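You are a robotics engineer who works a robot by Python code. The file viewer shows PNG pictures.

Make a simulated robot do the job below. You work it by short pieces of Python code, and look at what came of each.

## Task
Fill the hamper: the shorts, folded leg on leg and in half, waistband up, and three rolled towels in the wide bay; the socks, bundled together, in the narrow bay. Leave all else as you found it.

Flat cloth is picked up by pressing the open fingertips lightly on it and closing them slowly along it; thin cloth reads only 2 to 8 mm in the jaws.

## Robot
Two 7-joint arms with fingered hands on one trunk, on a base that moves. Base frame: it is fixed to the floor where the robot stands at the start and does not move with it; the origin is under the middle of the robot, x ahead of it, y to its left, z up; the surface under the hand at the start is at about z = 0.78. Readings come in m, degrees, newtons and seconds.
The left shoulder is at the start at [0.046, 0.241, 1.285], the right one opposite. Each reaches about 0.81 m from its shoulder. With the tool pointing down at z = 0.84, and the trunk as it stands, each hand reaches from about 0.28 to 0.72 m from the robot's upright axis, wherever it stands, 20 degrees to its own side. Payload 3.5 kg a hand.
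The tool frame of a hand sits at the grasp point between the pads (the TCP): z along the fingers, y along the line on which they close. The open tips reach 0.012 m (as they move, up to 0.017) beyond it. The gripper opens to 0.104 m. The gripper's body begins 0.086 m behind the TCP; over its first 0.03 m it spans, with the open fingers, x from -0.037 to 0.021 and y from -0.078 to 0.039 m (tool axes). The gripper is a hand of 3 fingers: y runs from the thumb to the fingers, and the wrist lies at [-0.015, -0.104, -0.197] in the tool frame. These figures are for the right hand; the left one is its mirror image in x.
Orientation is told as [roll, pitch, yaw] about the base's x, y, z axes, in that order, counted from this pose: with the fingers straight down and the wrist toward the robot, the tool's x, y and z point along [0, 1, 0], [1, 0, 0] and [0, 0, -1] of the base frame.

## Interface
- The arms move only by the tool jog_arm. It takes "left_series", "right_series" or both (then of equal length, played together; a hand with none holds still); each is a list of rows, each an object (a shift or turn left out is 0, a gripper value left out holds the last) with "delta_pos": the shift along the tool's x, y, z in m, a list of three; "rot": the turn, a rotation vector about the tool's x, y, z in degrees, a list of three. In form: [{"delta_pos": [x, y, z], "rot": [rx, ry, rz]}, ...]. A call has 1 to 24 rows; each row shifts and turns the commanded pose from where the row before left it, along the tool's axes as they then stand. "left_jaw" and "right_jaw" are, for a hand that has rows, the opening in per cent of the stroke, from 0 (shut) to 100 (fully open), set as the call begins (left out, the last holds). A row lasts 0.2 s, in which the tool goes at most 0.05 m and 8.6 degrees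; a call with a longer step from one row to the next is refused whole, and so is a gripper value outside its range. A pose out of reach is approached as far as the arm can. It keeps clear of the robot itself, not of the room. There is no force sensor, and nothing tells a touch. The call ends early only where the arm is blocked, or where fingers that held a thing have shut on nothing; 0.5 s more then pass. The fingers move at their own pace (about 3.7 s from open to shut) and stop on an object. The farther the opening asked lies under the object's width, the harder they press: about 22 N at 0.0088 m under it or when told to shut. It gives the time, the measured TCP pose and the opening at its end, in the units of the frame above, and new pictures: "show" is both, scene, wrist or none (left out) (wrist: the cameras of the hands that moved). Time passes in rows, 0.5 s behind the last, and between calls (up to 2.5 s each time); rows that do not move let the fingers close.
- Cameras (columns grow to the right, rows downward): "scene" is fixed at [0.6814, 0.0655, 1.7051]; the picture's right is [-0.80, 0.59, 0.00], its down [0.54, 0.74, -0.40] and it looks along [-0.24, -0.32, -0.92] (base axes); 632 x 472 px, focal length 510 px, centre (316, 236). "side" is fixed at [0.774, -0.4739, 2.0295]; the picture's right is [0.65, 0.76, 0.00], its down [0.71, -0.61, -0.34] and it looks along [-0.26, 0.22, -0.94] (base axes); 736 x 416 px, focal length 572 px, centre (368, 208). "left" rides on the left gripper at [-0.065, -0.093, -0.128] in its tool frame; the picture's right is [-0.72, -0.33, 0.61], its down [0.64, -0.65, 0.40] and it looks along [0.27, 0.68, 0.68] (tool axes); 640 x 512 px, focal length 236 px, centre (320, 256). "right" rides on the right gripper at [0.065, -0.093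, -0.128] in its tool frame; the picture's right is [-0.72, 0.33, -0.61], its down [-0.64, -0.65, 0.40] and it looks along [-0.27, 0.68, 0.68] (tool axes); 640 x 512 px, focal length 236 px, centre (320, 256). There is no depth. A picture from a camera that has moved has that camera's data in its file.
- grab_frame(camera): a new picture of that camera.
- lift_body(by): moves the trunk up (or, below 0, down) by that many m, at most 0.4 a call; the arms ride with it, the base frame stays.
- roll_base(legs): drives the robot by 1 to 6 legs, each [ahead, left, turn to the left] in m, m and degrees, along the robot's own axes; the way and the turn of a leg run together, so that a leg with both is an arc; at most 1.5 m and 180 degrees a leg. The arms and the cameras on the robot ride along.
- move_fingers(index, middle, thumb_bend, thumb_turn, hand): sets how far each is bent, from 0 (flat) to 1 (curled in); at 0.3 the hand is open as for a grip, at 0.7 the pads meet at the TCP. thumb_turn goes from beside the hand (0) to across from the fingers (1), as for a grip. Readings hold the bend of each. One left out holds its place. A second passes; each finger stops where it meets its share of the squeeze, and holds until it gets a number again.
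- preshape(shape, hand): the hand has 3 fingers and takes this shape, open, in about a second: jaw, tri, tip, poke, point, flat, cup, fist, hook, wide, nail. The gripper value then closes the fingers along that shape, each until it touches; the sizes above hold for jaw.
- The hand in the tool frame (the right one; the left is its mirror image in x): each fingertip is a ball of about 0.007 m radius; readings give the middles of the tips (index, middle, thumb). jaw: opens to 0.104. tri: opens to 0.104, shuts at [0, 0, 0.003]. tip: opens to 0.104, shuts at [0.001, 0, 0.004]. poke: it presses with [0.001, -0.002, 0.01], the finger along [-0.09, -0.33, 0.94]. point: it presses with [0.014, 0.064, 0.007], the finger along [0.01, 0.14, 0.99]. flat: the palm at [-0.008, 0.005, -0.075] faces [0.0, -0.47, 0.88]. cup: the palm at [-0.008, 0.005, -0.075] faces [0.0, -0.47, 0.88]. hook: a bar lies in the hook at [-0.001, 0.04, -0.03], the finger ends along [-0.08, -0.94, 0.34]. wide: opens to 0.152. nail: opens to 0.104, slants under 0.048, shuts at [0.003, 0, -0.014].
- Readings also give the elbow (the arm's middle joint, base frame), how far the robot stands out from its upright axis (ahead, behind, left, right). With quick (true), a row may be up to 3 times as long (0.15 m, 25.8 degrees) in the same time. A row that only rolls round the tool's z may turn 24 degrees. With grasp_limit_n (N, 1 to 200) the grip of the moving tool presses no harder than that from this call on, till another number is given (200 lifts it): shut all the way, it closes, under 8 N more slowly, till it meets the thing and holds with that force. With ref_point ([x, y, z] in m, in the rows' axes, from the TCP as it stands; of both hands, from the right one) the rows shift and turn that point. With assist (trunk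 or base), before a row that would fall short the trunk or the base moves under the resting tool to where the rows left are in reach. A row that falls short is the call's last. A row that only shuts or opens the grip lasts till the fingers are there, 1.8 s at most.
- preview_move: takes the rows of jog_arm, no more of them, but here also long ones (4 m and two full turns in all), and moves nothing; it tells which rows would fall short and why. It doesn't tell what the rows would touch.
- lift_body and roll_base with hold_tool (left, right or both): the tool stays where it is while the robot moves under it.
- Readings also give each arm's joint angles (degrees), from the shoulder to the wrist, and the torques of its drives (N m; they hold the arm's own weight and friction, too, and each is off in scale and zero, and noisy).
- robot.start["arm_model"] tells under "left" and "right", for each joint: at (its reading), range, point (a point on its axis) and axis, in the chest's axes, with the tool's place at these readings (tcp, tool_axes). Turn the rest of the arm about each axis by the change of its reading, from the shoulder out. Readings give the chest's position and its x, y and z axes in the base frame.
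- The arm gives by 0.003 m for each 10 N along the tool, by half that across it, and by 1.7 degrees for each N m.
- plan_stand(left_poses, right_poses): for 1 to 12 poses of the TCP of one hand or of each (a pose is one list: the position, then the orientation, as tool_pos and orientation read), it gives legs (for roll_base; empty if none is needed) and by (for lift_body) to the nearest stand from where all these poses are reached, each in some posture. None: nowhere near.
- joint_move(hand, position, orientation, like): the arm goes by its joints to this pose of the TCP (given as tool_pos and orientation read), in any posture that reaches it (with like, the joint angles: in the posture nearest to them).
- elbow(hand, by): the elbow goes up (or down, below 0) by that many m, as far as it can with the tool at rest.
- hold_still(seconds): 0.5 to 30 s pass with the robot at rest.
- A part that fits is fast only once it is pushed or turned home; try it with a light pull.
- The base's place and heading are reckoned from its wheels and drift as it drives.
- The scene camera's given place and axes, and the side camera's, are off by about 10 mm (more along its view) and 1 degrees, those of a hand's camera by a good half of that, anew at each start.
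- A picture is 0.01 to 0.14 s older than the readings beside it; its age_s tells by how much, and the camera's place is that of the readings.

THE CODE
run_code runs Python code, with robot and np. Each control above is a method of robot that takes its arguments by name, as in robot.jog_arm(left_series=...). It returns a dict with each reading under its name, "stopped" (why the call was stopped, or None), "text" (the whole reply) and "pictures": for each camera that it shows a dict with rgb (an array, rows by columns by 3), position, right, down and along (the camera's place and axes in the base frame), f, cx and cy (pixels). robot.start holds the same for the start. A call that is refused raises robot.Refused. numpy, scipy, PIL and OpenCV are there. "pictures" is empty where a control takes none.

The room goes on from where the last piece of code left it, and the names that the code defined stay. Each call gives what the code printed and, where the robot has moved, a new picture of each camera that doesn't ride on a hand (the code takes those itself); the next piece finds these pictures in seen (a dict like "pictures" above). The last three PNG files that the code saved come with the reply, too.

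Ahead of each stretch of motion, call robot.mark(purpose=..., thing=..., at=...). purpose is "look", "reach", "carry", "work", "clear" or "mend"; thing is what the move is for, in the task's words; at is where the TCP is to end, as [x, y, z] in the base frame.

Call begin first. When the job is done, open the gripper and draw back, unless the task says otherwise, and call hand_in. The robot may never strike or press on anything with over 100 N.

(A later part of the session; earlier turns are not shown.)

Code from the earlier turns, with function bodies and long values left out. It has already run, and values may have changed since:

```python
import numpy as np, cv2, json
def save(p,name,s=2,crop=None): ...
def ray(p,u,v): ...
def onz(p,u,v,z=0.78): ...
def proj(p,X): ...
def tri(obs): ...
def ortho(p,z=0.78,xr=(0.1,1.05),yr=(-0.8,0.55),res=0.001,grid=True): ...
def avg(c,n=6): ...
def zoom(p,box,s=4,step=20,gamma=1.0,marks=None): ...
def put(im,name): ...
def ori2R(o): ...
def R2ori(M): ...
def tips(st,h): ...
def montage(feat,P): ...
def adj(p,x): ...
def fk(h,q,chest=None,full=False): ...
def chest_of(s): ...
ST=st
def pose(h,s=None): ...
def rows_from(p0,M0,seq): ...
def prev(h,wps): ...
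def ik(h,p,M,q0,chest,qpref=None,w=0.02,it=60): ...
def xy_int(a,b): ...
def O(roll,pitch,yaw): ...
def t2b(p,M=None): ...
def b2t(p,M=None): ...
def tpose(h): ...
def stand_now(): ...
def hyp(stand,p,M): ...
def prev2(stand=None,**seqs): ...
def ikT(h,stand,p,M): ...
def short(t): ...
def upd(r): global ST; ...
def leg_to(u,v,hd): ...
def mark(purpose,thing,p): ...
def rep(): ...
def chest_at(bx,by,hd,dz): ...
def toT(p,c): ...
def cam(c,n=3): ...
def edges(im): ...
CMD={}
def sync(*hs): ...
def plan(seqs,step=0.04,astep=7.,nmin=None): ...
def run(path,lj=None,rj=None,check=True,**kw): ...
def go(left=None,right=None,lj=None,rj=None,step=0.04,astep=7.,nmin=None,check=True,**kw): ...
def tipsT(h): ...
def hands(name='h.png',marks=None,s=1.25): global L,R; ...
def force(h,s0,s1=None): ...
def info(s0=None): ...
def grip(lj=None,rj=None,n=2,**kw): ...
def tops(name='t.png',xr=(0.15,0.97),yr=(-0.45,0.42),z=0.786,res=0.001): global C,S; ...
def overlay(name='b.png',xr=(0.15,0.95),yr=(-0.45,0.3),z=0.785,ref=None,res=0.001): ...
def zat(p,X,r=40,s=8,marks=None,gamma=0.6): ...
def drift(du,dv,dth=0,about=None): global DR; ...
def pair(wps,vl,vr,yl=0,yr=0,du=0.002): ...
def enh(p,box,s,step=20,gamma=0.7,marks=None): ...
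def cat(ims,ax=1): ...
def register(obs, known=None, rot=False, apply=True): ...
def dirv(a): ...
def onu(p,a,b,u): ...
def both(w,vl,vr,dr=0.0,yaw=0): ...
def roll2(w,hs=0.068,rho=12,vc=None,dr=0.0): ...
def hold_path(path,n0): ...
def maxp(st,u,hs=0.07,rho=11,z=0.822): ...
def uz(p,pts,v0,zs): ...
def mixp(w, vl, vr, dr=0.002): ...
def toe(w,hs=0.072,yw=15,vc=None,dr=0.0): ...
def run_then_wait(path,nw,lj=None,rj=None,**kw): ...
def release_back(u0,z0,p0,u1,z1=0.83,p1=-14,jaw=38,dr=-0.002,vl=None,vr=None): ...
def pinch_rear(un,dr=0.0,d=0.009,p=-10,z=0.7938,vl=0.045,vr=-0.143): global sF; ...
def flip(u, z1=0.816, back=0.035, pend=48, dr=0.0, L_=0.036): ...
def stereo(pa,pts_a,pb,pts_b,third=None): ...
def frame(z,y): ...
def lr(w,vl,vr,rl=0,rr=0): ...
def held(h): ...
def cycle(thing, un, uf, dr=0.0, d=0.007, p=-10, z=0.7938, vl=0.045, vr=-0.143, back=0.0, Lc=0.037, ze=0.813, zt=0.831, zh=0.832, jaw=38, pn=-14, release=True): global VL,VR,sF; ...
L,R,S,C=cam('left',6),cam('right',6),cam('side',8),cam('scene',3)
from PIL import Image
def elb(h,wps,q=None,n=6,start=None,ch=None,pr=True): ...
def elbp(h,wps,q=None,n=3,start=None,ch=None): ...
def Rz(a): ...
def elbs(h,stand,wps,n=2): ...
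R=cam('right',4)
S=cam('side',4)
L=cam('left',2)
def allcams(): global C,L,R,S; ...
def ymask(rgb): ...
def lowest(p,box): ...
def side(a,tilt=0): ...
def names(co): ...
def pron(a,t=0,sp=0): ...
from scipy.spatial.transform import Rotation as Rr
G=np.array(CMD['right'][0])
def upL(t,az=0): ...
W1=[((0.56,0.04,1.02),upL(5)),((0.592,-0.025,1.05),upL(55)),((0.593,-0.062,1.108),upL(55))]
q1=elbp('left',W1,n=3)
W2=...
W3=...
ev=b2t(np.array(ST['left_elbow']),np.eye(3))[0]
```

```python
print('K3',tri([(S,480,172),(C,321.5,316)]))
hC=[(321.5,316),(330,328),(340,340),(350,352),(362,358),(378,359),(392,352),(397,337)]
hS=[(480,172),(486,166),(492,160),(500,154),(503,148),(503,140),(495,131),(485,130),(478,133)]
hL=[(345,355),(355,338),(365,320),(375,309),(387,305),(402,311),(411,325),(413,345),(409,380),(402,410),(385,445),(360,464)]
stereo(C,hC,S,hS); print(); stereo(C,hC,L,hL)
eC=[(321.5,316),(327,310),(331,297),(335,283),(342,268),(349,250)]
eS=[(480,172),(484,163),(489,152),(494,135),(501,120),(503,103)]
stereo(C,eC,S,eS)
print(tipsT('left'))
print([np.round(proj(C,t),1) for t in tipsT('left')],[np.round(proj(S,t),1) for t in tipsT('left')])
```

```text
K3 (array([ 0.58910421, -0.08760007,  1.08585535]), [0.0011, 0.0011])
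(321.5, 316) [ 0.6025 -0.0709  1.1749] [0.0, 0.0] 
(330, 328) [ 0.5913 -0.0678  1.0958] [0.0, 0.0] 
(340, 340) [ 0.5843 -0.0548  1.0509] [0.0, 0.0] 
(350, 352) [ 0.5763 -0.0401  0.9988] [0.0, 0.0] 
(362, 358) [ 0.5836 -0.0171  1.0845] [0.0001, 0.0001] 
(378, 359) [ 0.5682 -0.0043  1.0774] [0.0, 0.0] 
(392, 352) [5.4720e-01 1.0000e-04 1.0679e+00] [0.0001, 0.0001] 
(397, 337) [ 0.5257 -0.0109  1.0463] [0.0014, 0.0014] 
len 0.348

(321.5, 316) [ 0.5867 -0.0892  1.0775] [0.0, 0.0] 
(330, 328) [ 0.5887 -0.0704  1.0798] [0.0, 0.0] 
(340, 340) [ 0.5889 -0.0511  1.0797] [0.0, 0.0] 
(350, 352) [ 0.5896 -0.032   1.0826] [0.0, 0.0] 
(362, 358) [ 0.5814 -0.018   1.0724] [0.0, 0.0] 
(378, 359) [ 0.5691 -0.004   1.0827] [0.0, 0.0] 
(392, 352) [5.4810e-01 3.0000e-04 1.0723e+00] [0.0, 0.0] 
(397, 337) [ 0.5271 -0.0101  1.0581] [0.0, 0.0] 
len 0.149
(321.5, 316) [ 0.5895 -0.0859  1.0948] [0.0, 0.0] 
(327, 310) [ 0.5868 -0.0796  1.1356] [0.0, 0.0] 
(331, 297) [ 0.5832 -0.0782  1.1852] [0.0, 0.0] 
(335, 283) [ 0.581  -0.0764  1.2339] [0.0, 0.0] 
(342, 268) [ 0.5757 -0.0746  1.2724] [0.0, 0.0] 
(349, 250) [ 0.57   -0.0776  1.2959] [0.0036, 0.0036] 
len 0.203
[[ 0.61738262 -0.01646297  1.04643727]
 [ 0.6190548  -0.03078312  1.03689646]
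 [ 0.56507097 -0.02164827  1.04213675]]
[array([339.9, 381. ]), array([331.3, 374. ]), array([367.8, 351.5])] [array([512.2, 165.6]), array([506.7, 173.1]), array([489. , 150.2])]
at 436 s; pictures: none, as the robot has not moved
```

```python
P=np.array((0.5905,-0.062,1.105))
go(left=[((0.593,-0.05,1.062),upL(60)),(P,upL(60))],step=0.015)
print(ST['stopped'],tipsT('left'))
allcams()
Image.fromarray(enh(L,(220,200,480,460),3,step=20,gamma=0.7)).save('ya.png')
Image.fromarray(cat([enh(S,(440,100,540,210),7,step=10,gamma=0.9),enh(C,(290,260,410,390),5.923,step=10,gamma=0.9)])).save('yb.png')
```

```text
left err mm [0.8 0.3 0.4] ang 0.2 gap 0.0382 at [ 0.5913 -0.0617  1.1054]
None [[ 0.61605432 -0.05797992  1.11159399]
 [ 0.61776887 -0.07304501  1.10328775]
 [ 0.56375973 -0.06360567  1.10765489]]
at 438 s; pictures: scene, side, ya.png, yb.png
```

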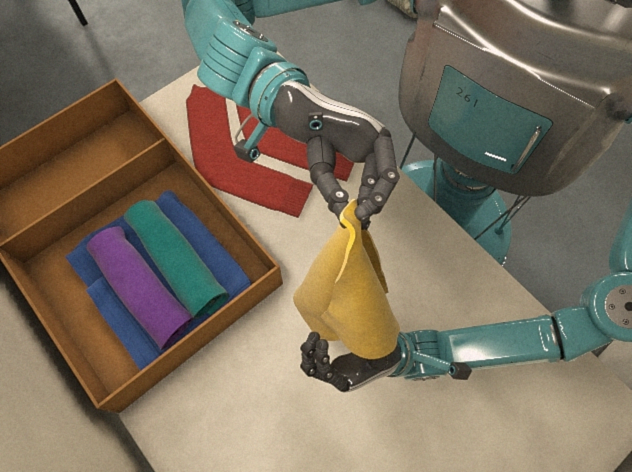

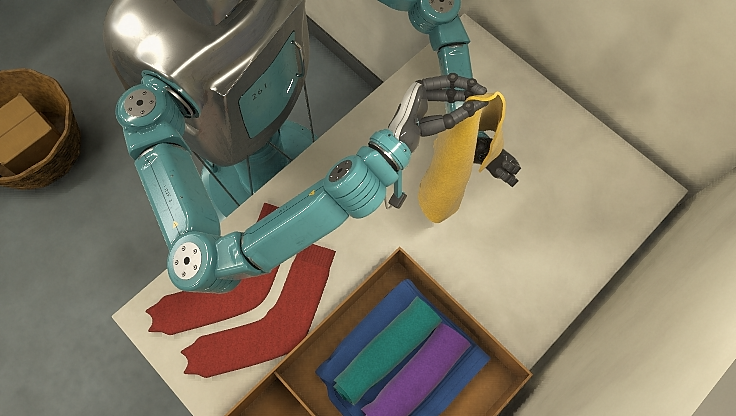

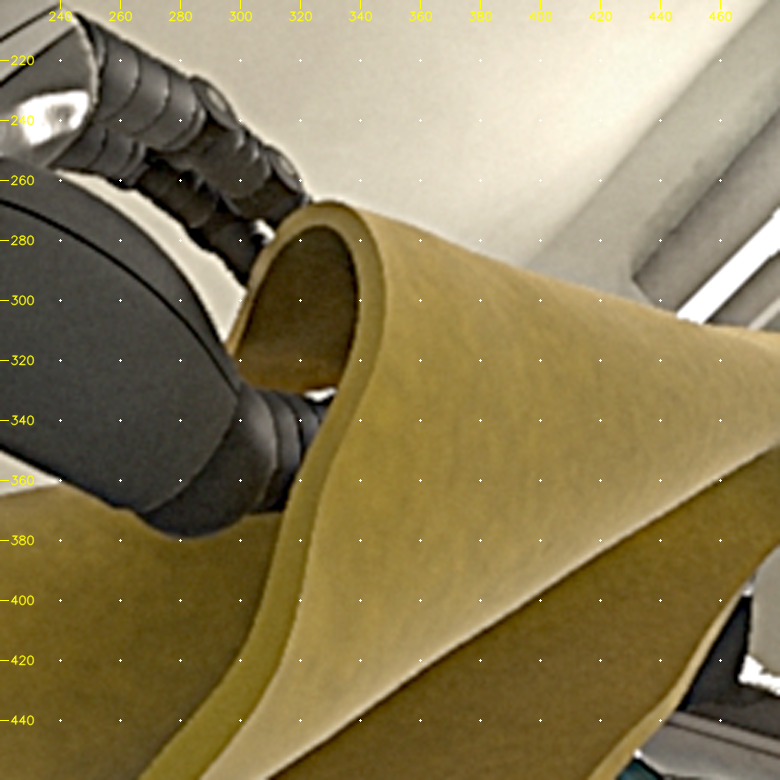

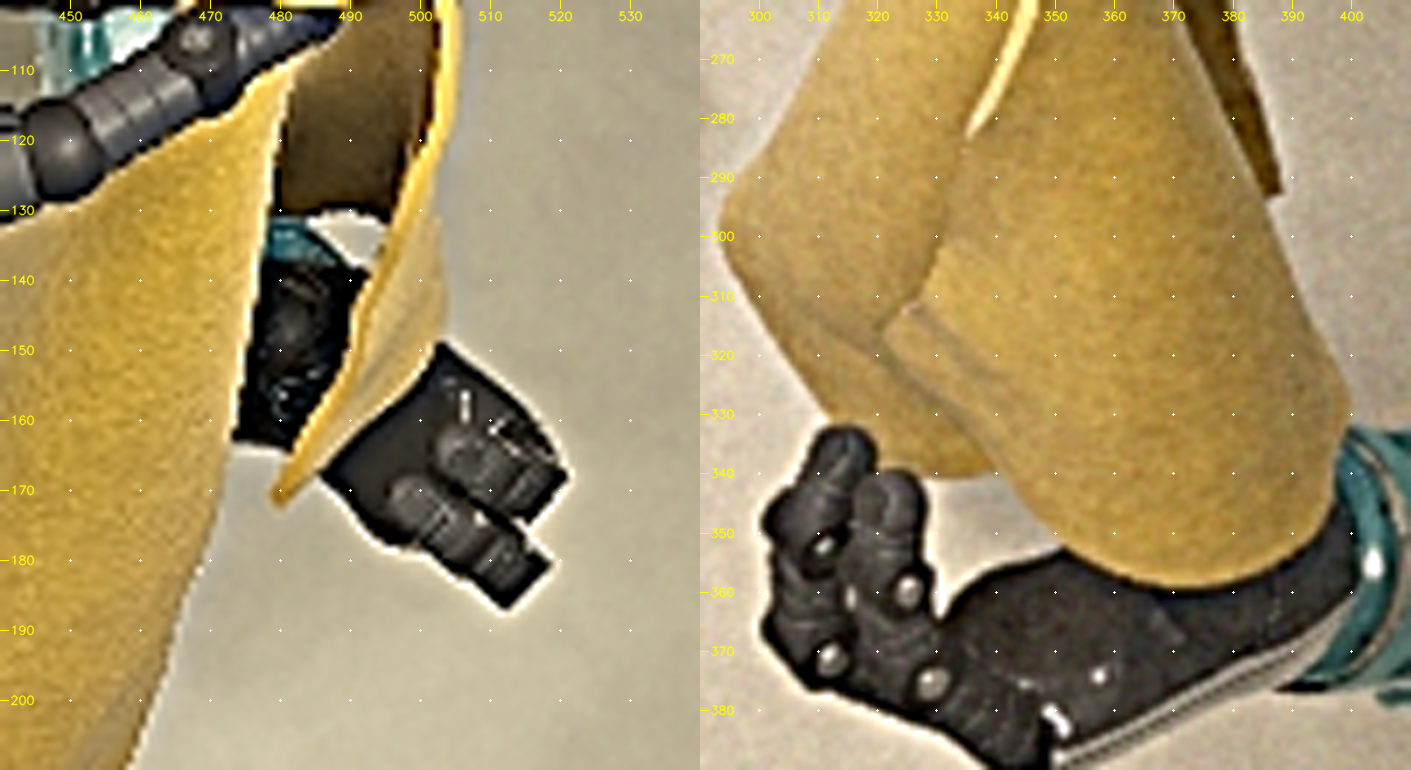

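```python
grip(lj=0,n=1); print(held('left'),held('right'))
from scipy.spatial.transform import Slerp
def mix(A,B,t): return Slerp([0,1],Rr.from_matrix([A,B]))(t).as_matrix()
ML=O(0,-60,-46); MR=O(0,-60,46)
WL=[((0.57,-0.005,1.115),upL(15,10)),((0.54,0.045,1.125),mix(upL(15,10),ML,0.55)),((0.51,0.06,1.135),ML)]
WR=[((0.54,-0.125,1.25),mix(CMD['right'][1],MR,0.3)),((0.525,-0.135,1.18),mix(CMD['right'][1],MR,0.68)),((0.51,-0.135,1.135),MR)]
elbp('left',WL,n=2); _=elbp('right',WR,n=2)
print(short(prev2(None,left=WL,right=WR)))
```

```text
gaps 0.0 0.0 dt 2.4 z 1.1052 1.3005
0.013900000000000001 0.01115
[ 0.58  -0.033  1.11 ] err 0.0000 q [  92.   33. -103.   78.   76.   49.  126.] elb [0.225 0.222 1.074] wr [0.461 0.104 0.98 ]
[ 0.57  -0.005  1.115] err 0.0000 q [ 106.   44. -111.   88.   69.   32.  124.] elb [0.187 0.262 1.131] wr [0.435 0.161 1.049]
[0.555 0.02  1.12 ] err 0.0001 q [ 110.   48. -112.   87.   57.   34.  110.] elb [0.167 0.275 1.145] wr [0.426 0.197 1.073]
[0.54  0.045 1.125] err 0.0001 q [ 114.   53. -112.   88.   47.   34.   95.] elb [0.144 0.288 1.156] wr [0.411 0.226 1.101]
[0.525 0.052 1.13 ] err 0.0000 q [ 116.   58. -111.   93.   40.   31.   80.] elb [0.121 0.298 1.161] wr [0.39  0.231 1.124]
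[0.51  0.06  1.135] err 0.0000 q [ 118.   62. -108.  100.   32.   27.   65.] elb [0.097 0.307 1.162] wr [0.366 0.231 1.143]
[ 0.542 -0.112  1.275] err 0.0000 q [101.  42. -66. 101. -34.  16.  50.] elb [ 0.398 -0.566  1.133] wr [ 0.496 -0.329  1.245]
[ 0.54  -0.125  1.25 ] err 0.0000 q [100.  47. -71. 110. -31.   2.  59.] elb [ 0.388 -0.588  1.128] wr [ 0.473 -0.336  1.215]
[ 0.532 -0.13   1.215] err 0.0001 q [101.  50. -78. 119. -24. -16.  67.] elb [ 0.381 -0.599  1.128] wr [ 0.44  -0.331  1.181]
[ 0.525 -0.135  1.18 ] err 0.0003 q [ 99.  50. -80. 126. -16. -31.  73.] elb [ 0.381 -0.601  1.119] wr [ 0.408 -0.325  1.156]
[ 0.518 -0.135  1.158] err 0.0001 q [ 97.  48. -80. 130.  -8. -44.  78.] elb [ 0.385 -0.592  1.111] wr [ 0.385 -0.315  1.147]
[ 0.51  -0.135  1.135] err 0.0000 q [ 95.  46. -78. 133.  -1. -54.  85.] elb [ 0.39  -0.582  1.102] wr [ 0.366 -0.306  1.143]
every row is in reach
at 441 s; pictures: scene, side
```

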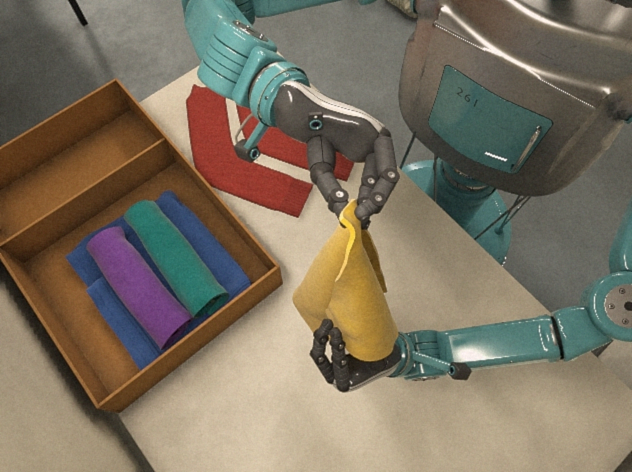

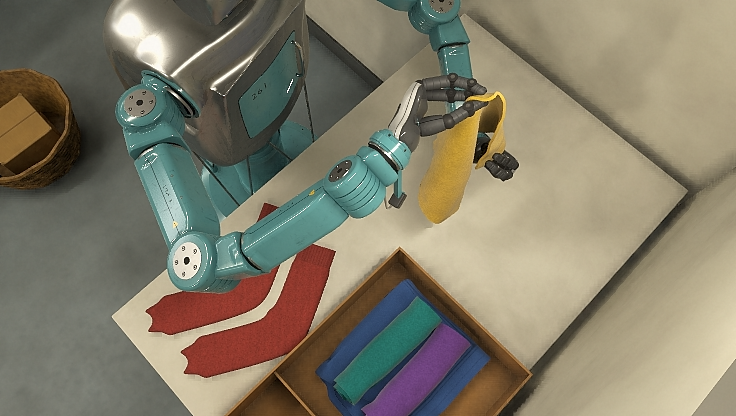

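```python
WL=[((0.57,-0.008,1.115),upL(15,10)),((0.543,0.038,1.125),mix(upL(15,10),ML,0.55)),((0.515,0.052,1.135),ML)]
WR=[((0.54,-0.128,1.25),mix(CMD['right'][1],MR,0.3)),((0.527,-0.142,1.18),mix(CMD['right'][1],MR,0.68)),((0.515,-0.143,1.135),MR)]
mark('work','yellow towel',WL[-1][0])
go(left=WL,right=WR,step=0.025,astep=7.5)
print(ST['stopped'],held('left'),held('right')); rep()
hands('h.png')
```

```text
left err mm [ 0.4 -0.2  0.2] ang 0.2 gap 0.0 at [0.5154 0.0518 1.1352]
right err mm [-1.3 -0.5 -0.2] ang 0.3 gap 0.0 at [ 0.5137 -0.1435  1.1348]
None 0.013550000000000001 0.01185
left [0.5154 0.0518 1.1352] [  0.4 -60.1 -46.4] gap 0.0 q [115.9, 61.2, -105.7, 99.1, 31.7, 25.9, 65.1] elbow [0.1  0.3  1.16]
right [ 0.5137 -0.1435  1.1348] [  0.3 -59.7  45.7] gap 0.0 q [91.1, 47.1, -74.2, 133.4, 0.2, -53.0, 81.7] elbow [ 0.38 -0.59  1.09]
stand [-0.029 -0.234 13.655 -0.157] t 445.2
at 446 s; pictures: scene, side, h.png
```

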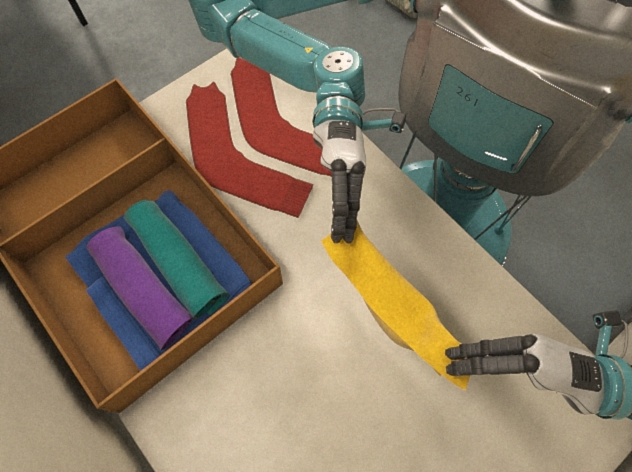

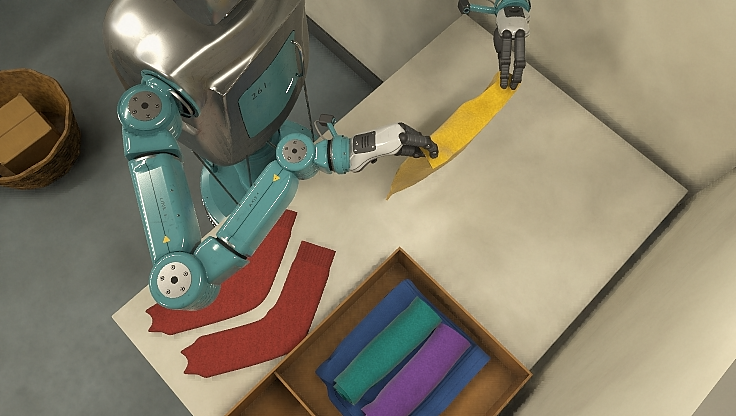

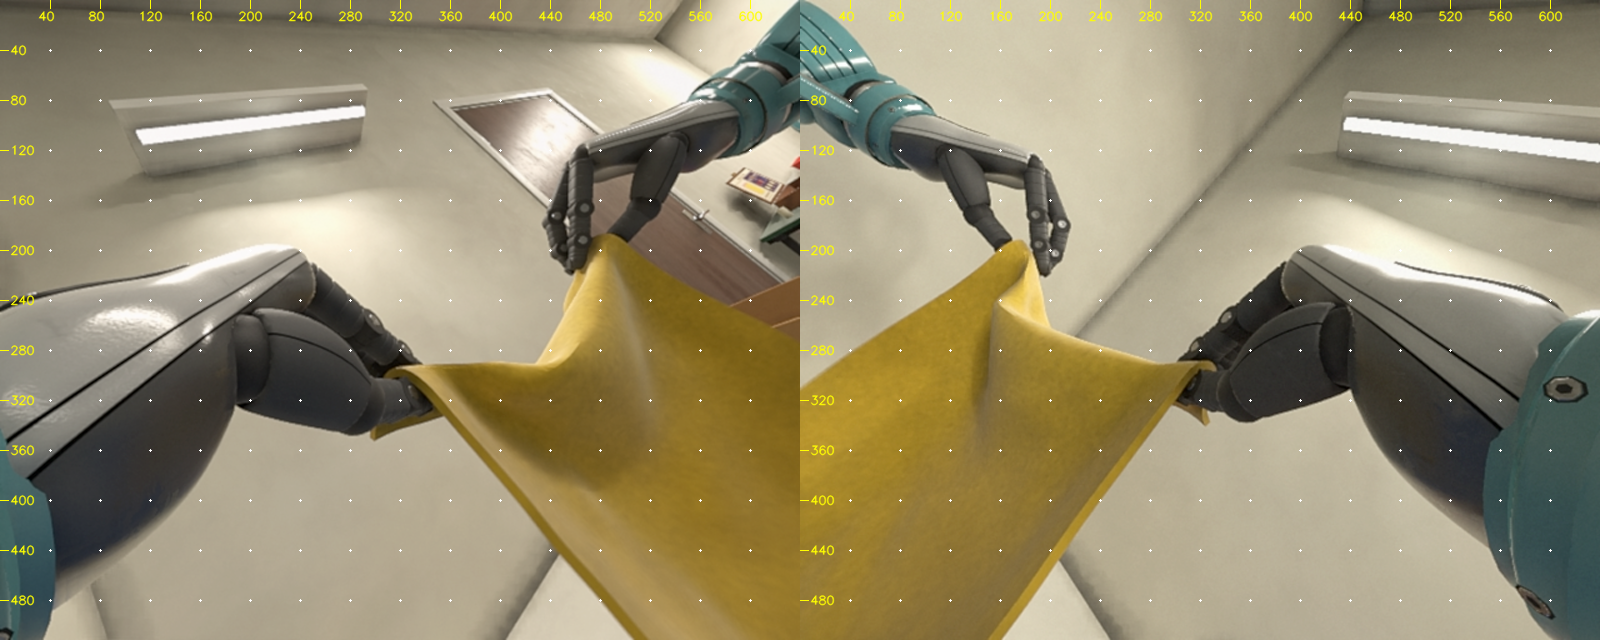

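```python
def symm(w): # (u,vc,half,z,pitch,yaw)
    return dict(left=[((u,vc+hw,z),O(0,p,-y)) for u,vc,hw,z,p,y in w],right=[((u,vc-hw,z),O(0,p,y)) for u,vc,hw,z,p,y in w])
w1=[(0.488,-0.045,0.098,1.085,-57,44),(0.497,-0.04,0.098,0.99,-52,42),(0.535,-0.03,0.099,0.895,-46,39),(0.585,-0.02,0.10,0.828,-40,36),(0.618,-0.012,0.101,0.809,-38,35)]
d=symm(w1)
elbp('left',d['left'],n=1)
mark('work','yellow towel',d['left'][-1][0])
go(**d,step=0.028)
print(ST['stopped'],held('left'),held('right')); rep()
tops('y0.png',(0.25,0.75),(-0.27,0.23),0.787,0.0007)
```

```text
[0.488 0.053 1.085] err 0.0001 q [ 110.   67. -105.  108.   33.   21.   58.] elb [0.078 0.314 1.139] wr [0.339 0.218 1.105]
[0.497 0.058 0.99 ] err 0.0002 q [  97.   64. -102.  104.   36.   21.   46.] elb [0.092 0.31  1.106] wr [0.344 0.216 1.029]
[0.535 0.069 0.895] err 0.0000 q [  88.   55. -103.   89.   37.   23.   41.] elb [0.134 0.289 1.073] wr [0.378 0.216 0.957]
[0.585 0.08  0.828] err 0.0000 q [  86.   41. -108.   69.   36.   25.   45.] elb [0.187 0.251 1.052] wr [0.427 0.214 0.912]
[0.618 0.089 0.809] err 0.0000 q [  86.   32. -112.   53.   35.   31.   52.] elb [0.219 0.217 1.044] wr [0.46  0.218 0.9  ]
left err mm [0.6 0.1 0.2] ang 0.0 gap 0.0 at [0.6186 0.0891 0.8092]
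right err mm [-1.6  0.8  0.2] ang 0.2 gap 0.0 at [ 0.6164 -0.1122  0.8092]
None 0.013550000000000001 0.01245
left [0.6186 0.0891 0.8092] [ -0. -38. -35.] gap 0.0 q [85.8, 32.3, -111.1, 52.4, 33.1, 30.8, 52.9] elbow [0.22 0.22 1.04]
right [ 0.6164 -0.1122  0.8092] [  0.  -37.9  34.9] gap 0.0 q [69.1, 27.4, -87.6, 88.9, -20.2, -42.0, 92.3] elbow [ 0.38 -0.5   0.98]
stand [-0.029 -0.234 13.655 -0.158] t 449.6
at 450 s; pictures: scene, side, y0.png
```

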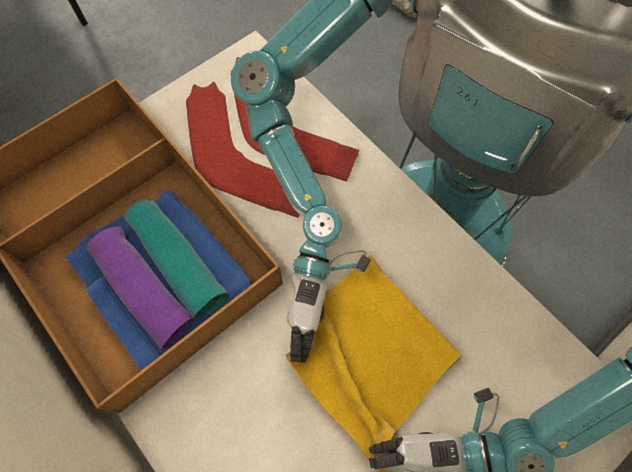

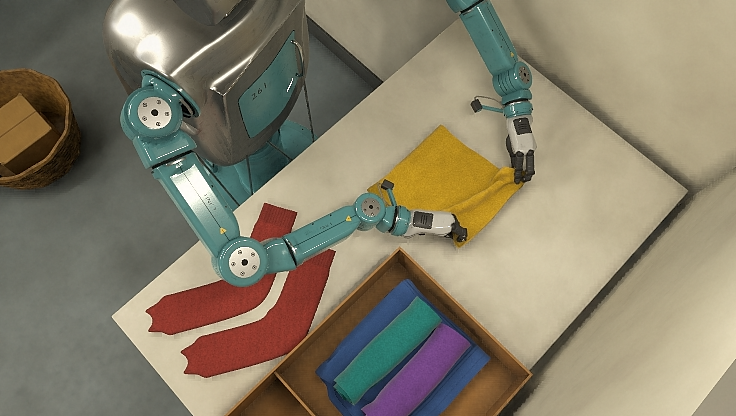

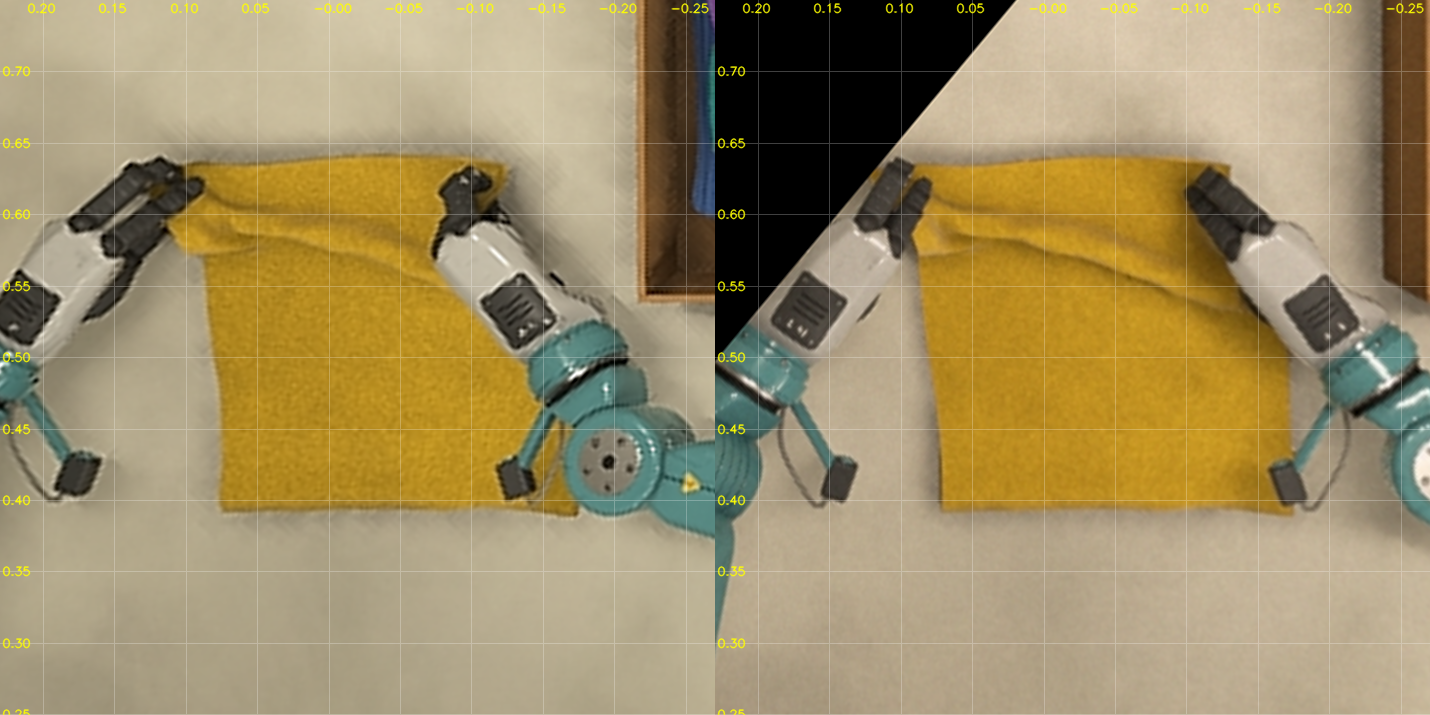

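```python
w1=[(0.64,-0.025,0.10,0.90,-44,38),(0.675,-0.045,0.099,1.04,-52,40),(0.69,-0.05,0.099,1.13,-55,40),(0.69,-0.05,0.099,1.14,-55,40)]
w2=[(0.68,-0.05,0.099,1.115,-55,40),(0.63,-0.05,0.099,1.075,-54,40),(0.555,-0.05,0.099,0.99,-50,40),(0.495,-0.05,0.099,0.90,-45,38),(0.465,-0.05,0.10,0.835,-40,36)]
d1=symm(w1); d2=symm(w2)
elbp('left',d1['left']+d2['left'],n=1)
print(short(prev2(None,**d1)))
mark('mend','yellow towel',d1['left'][-1][0])
go(**d1,step=0.028)
print(ST['stopped'],held('left'),held('right')); rep()
```

```text
[0.64  0.075 0.9  ] err 0.0000 q [  94.   33. -112.   56.   33.   33.   58.] elb [0.225 0.223 1.08 ] wr [0.482 0.218 0.969]
[0.675 0.054 1.04 ] err 0.0001 q [ 106.   29. -112.   52.   33.   36.   69.] elb [0.242 0.207 1.135] wr [0.516 0.207 1.079]
[0.69  0.049 1.13 ] err 0.0000 q [ 114.   25. -115.   45.   32.   38.   79.] elb [0.251 0.189 1.173] wr [0.53  0.203 1.158]
[0.69  0.049 1.14 ] err 0.0002 q [ 115.   25. -115.   45.   32.   38.   80.] elb [0.251 0.187 1.179] wr [0.53  0.203 1.168]
[0.68  0.049 1.115] err 0.0000 q [ 113.   28. -113.   51.   33.   35.   75.] elb [0.241 0.204 1.168] wr [0.52  0.203 1.143]
[0.63  0.049 1.075] err 0.0000 q [ 110.   41. -109.   73.   34.   26.   64.] elb [0.199 0.251 1.152] wr [0.47  0.203 1.106]
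[0.555 0.049 0.99 ] err 0.0000 q [  99.   54. -103.   93.   36.   19.   49.] elb [0.142 0.29  1.11 ] wr [0.397 0.201 1.037]
[0.495 0.049 0.9  ] err 0.0000 q [ 80.  61. -93. 103.  40.  13.  33.] elb [0.097 0.302 1.062] wr [0.336 0.192 0.966]
[0.465 0.05  0.835] err 0.0000 q [ 66.  62. -85. 105.  43.   9.  22.] elb [0.077 0.299 1.029] wr [0.307 0.184 0.919]
every row is in reach
left err mm [ 0.3 -0.4  0.4] ang 0.3 gap 0.0 at [0.6903 0.0486 1.1404]
right err mm [-1.2 -0.1 -0.8] ang 0.2 gap 0.0 at [ 0.6888 -0.1491  1.1392]
None 0.013550000000000001 0.01205
left [0.6903 0.0486 1.1404] [  0.2 -54.9 -39.9] gap 0.0 q [115.1, 24.8, -115.4, 45.1, 31.7, 37.7, 79.9] elbow [0.25 0.19 1.18]
right [ 0.6888 -0.1491  1.1392] [  0.2 -55.   39.7] gap 0.0 q [104.5, 39.8, -86.3, 94.9, 8.4, -29.6, 82.6] elbow [ 0.4  -0.55  1.14]
stand [-0.029 -0.234 13.655 -0.158] t 453.1
at 453 s; pictures: scene, side
```

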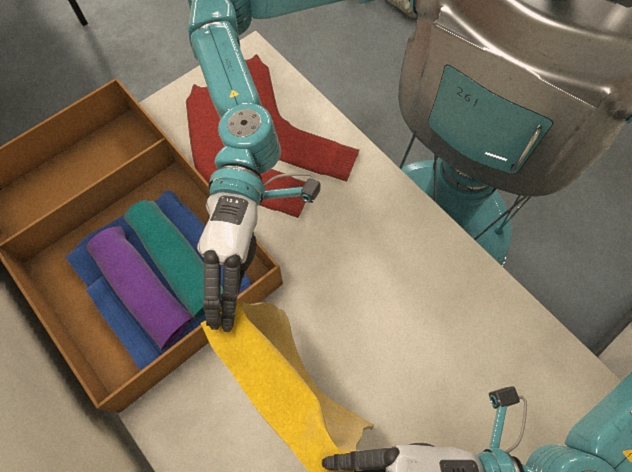

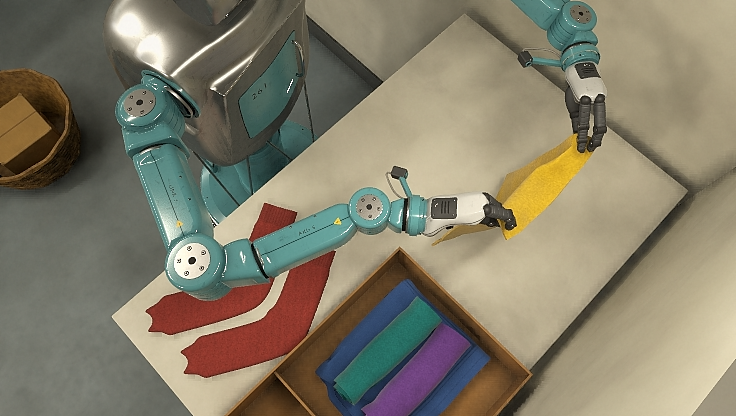

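```python
upd(robot.hold_still(seconds=2.5))
allcams()
Image.fromarray(cat([enh(L,(280,200,640,512),2.2,step=40,gamma=0.8),enh(R,(0,200,360,512),2.2,step=40,gamma=0.8)])).save('ya.png')
Image.fromarray(cat([enh(S,(420,120,610,280),4,step=10,gamma=0.9),enh(C,(190,280,390,472),3.334,step=10,gamma=0.9)])).save('yb.png')
```

```text
at 459 s; pictures: scene, side, ya.png, yb.png
```

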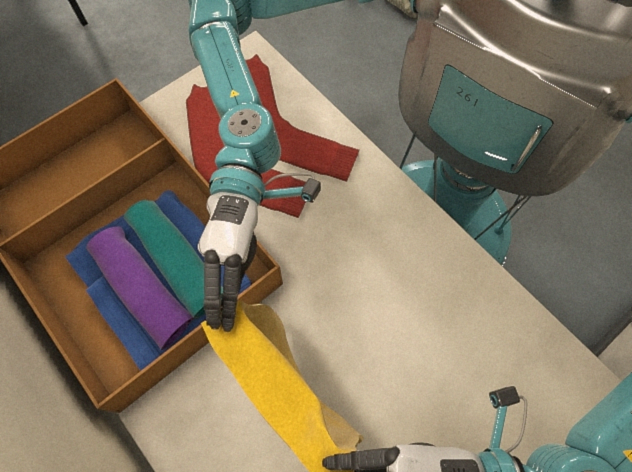

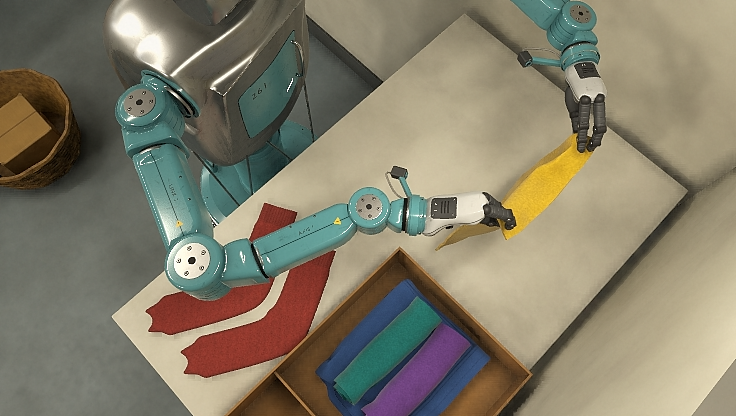

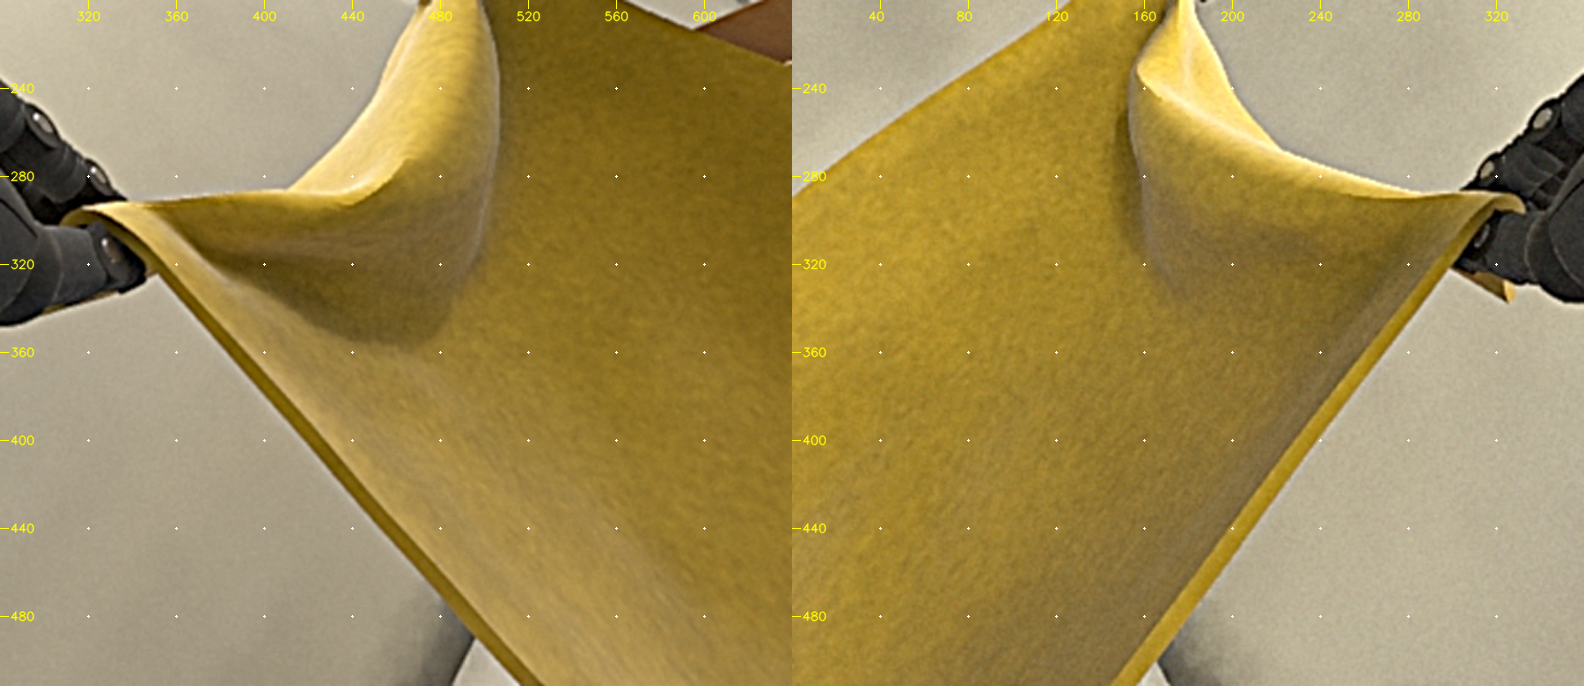

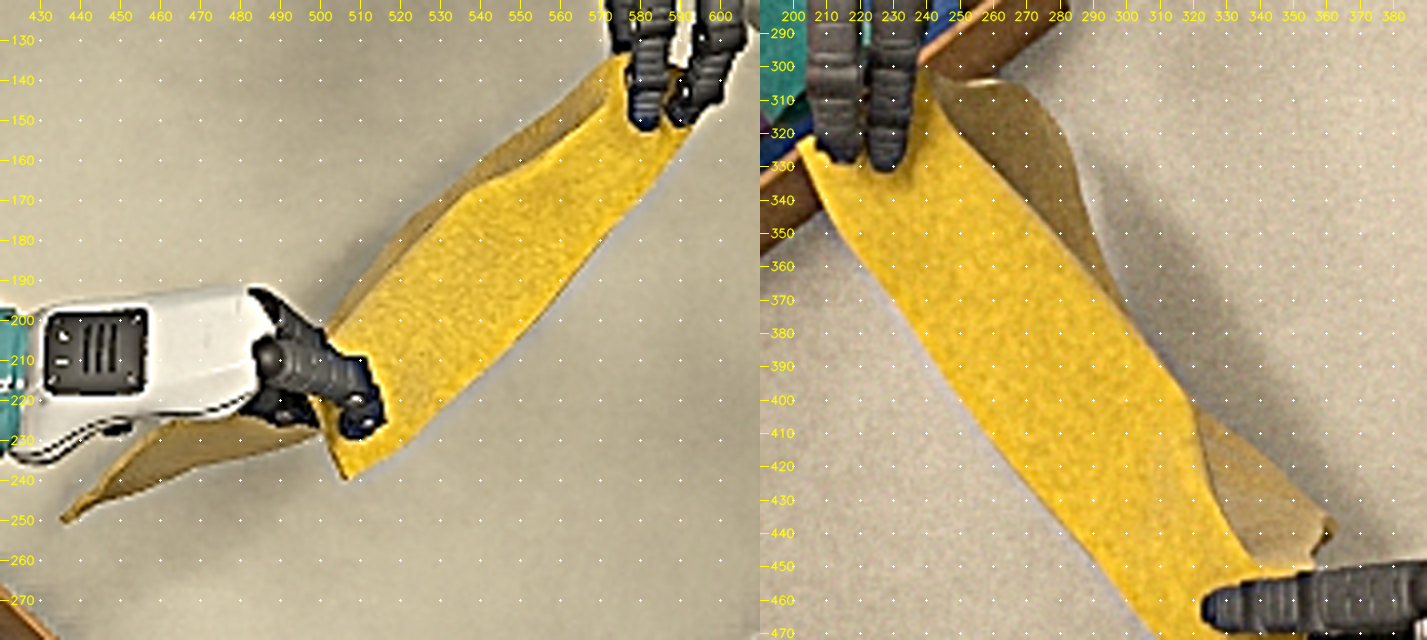

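```python
print(tri([(S,435,250),(C,268,305)]),tri([(S,435,250),(C,252,305)]))
for z in (0.785,0.80,0.82): print(z,np.round(onz(C,362,438,z),3),np.round(onz(S,435,250,z),3),np.round(onz(C,285,335,z),3))
allcams()
Image.fromarray(cat([enh(S,(420,120,610,280),4,step=10,gamma=0.9),enh(C,(190,280,390,472),3.334,step=10,gamma=0.9)])).save('yb.png')
```

```text
(array([ 0.611725  , -0.19492879,  0.89050452]), [0.0002, 0.0002]) (array([ 0.62473086, -0.20349931,  0.92209253]), [0.0096, 0.0096])
0.785 [0.621 0.06  0.785] [ 0.6   -0.165  0.785] [ 0.613 -0.16   0.785]
0.8 [0.622 0.059 0.8  ] [ 0.601 -0.169  0.8  ] [ 0.614 -0.157  0.8  ]
0.82 [0.624 0.058 0.82 ] [ 0.604 -0.175  0.82 ] [ 0.615 -0.153  0.82 ]
at 459 s; pictures: yb.png
```

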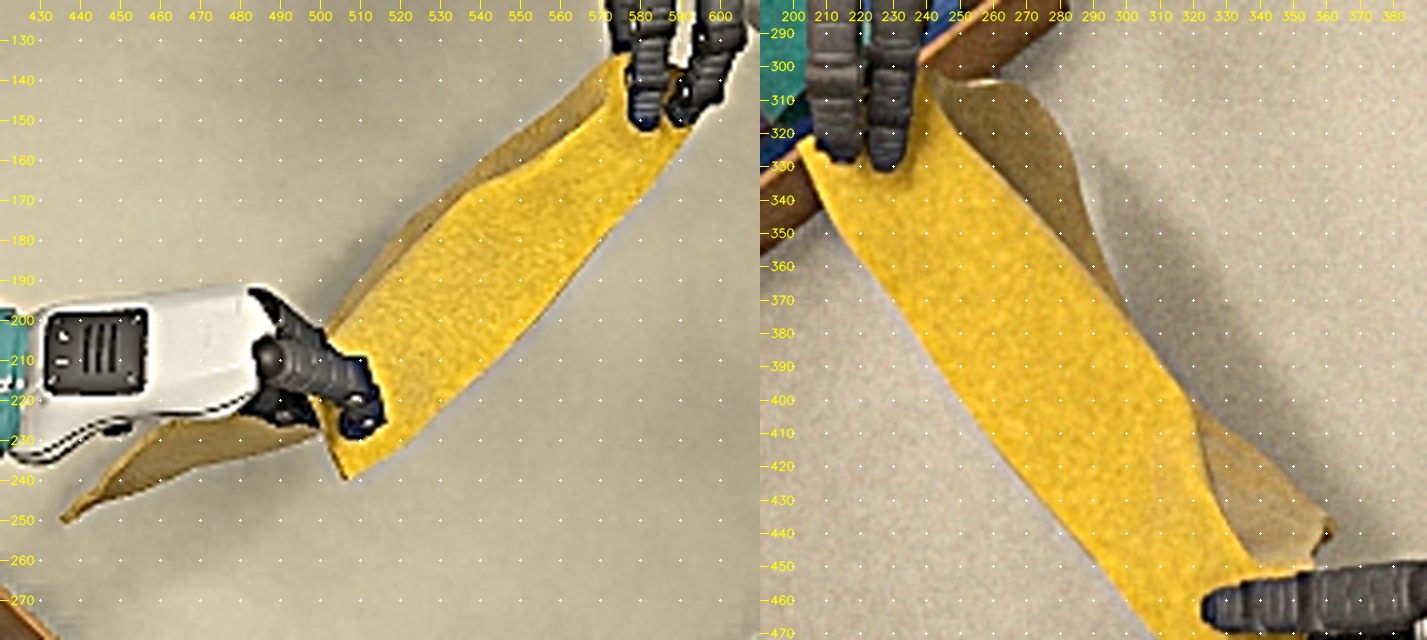

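```python
w2=[(0.70,-0.05,0.099,1.095,-55,40),(0.64,-0.05,0.099,1.088,-54,40),(0.575,-0.05,0.099,1.07,-52,40),(0.515,-0.05,0.099,1.02,-50,40),(0.48,-0.05,0.099,0.93,-45,38),(0.46,-0.05,0.10,0.84,-40,36)]
d2=symm(w2)
elbp('left',d2['left'],n=1)
mark('work','yellow towel',d2['left'][-1][0])
go(**d2,step=0.028)
print(ST['stopped'],held('left'),held('right')); rep()
tops('y0.png',(0.25,0.75),(-0.27,0.23),0.787,0.0007)
```

```text
[0.7   0.049 1.095] err 0.0002 q [ 109.   22. -114.   39.   32.   41.   76.] elb [0.262 0.176 1.149] wr [0.54  0.203 1.123]
[0.64  0.049 1.088] err 0.0000 q [ 112.   39. -110.   69.   34.   28.   67.] elb [0.206 0.243 1.161] wr [0.48  0.203 1.119]
[0.575 0.049 1.07 ] err 0.0001 q [ 112.   51. -109.   90.   35.   19.   61.] elb [0.152 0.283 1.155] wr [0.416 0.202 1.109]
[0.515 0.049 1.02 ] err 0.0002 q [ 104.   62. -104.  104.   36.   14.   51.] elb [0.105 0.306 1.125] wr [0.357 0.201 1.067]
[0.48  0.049 0.93 ] err 0.0000 q [ 84.  65. -94. 109.  39.  10.  36.] elb [0.081 0.31  1.078] wr [0.321 0.192 0.996]
[0.46 0.05 0.84] err 0.0002 q [ 65.  63. -84. 106.  42.   8.  23.] elb [0.071 0.301 1.031] wr [0.301 0.184 0.924]
left err mm [ 0.4 -0.4  0.4] ang 0.4 gap 0.0 at [0.4604 0.0496 0.8404]
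right err mm [-2.3  0.2 -0.3] ang 0.3 gap 0.0 at [ 0.4577 -0.1498  0.8397]
None 0.013550000000000001 0.01205
left [0.4604 0.0496 0.8404] [  0.3 -40.3 -36.3] gap 0.0 q [64.2, 62.9, -82.6, 106.3, 39.9, 7.7, 24.7] elbow [0.07 0.3  1.03]
right [ 0.4577 -0.1498  0.8397] [  0.2 -40.2  36.1] gap 0.0 q [67.6, 37.5, -100.2, 126.2, -29.1, -70.5, 93.4] elbow [ 0.36 -0.55  0.98]
stand [-0.029 -0.234 13.655 -0.158] t 462.2
at 462 s; pictures: scene, side, y0.png
```

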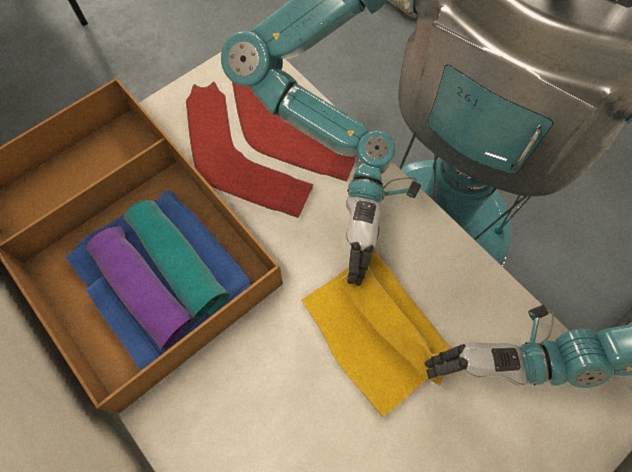

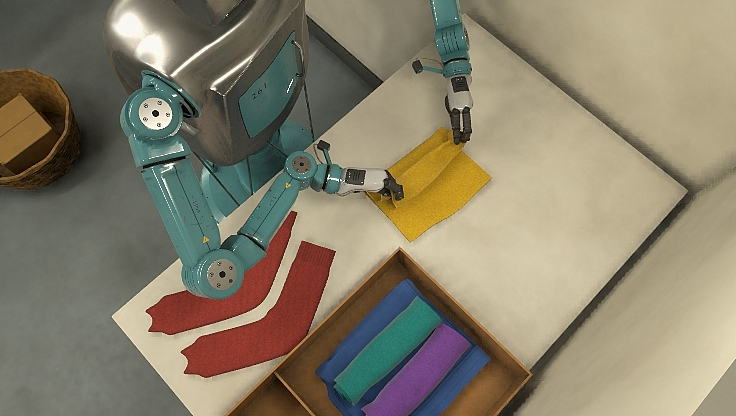

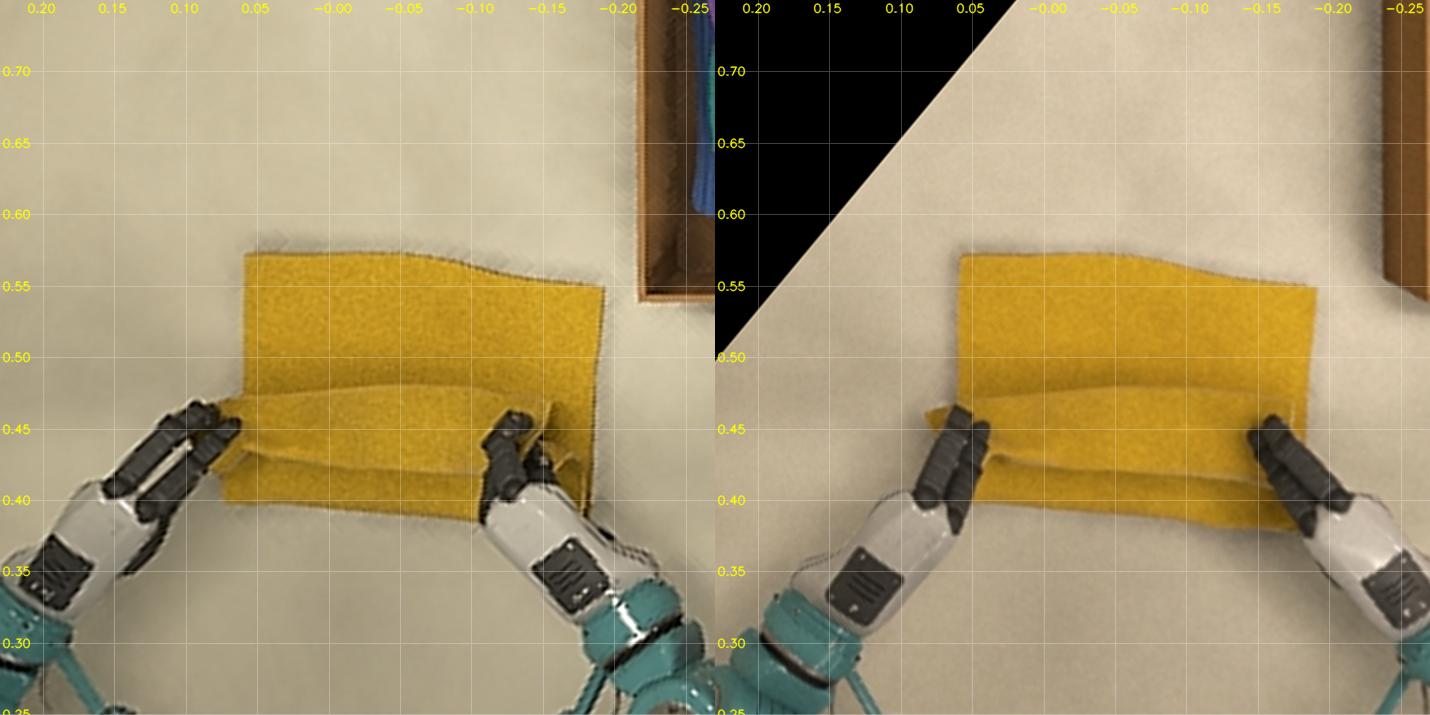

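```python
d3=symm([(0.425,-0.053,0.10,0.826,-38,35)])
WL=[((0.445,0.092,0.832),O(0,-36,-33)),((0.49,0.085,0.875),O(0,-20,-18)),((0.533,0.031,0.85),O(0,-3,-3))]
WR=[((0.435,-0.198,0.832),O(0,-36,33)),((0.475,-0.195,0.875),O(0,-20,16)),((0.513,-0.161,0.85),O(0,-3,-4))]
elbp('left',d3['left']+WL,n=2)
print(short(prev2(None,left=d3['left']+WL,right=d3['right']+WR)))
```

```text
[0.442 0.048 0.833] err 0.0001 q [ 58.  65. -78. 110.  41.   5.  22.] elb [0.054 0.302 1.023] wr [0.284 0.18  0.921]
[0.425 0.047 0.826] err 0.0002 q [ 51.  66. -71. 113.  42.   3.  18.] elb [0.037 0.302 1.016] wr [0.267 0.176 0.917]
[0.435 0.07  0.829] err 0.0002 q [ 60.  68. -80. 110.  42.   5.  22.] elb [0.045 0.307 1.035] wr [0.276 0.195 0.924]
[0.445 0.092 0.832] err 0.0002 q [ 70.  68. -90. 107.  40.   8.  28.] elb [0.053 0.311 1.053] wr [0.285 0.214 0.93 ]
[0.468 0.088 0.853] err 0.0000 q [ 69.  66. -79. 112.  43. -14.  31.] elb [0.067 0.307 1.048] wr [0.308 0.183 0.979]
[0.49  0.085 0.875] err 0.0000 q [ 74.  59. -75. 112.  45. -35.  36.] elb [0.1   0.298 1.048] wr [0.337 0.151 1.025]
[0.512 0.058 0.862] err 0.0000 q [ 76.  48. -74. 107.  43. -52.  43.] elb [0.152 0.27  1.036] wr [0.375 0.1   1.035]
[0.533 0.031 0.85 ] err 0.0000 q [ 79.  36. -75.  98.  44. -65.  48.] elb [0.203 0.23  1.033] wr [0.419 0.052 1.042]
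every row is in reach
at 462 s; pictures: scene, side
```

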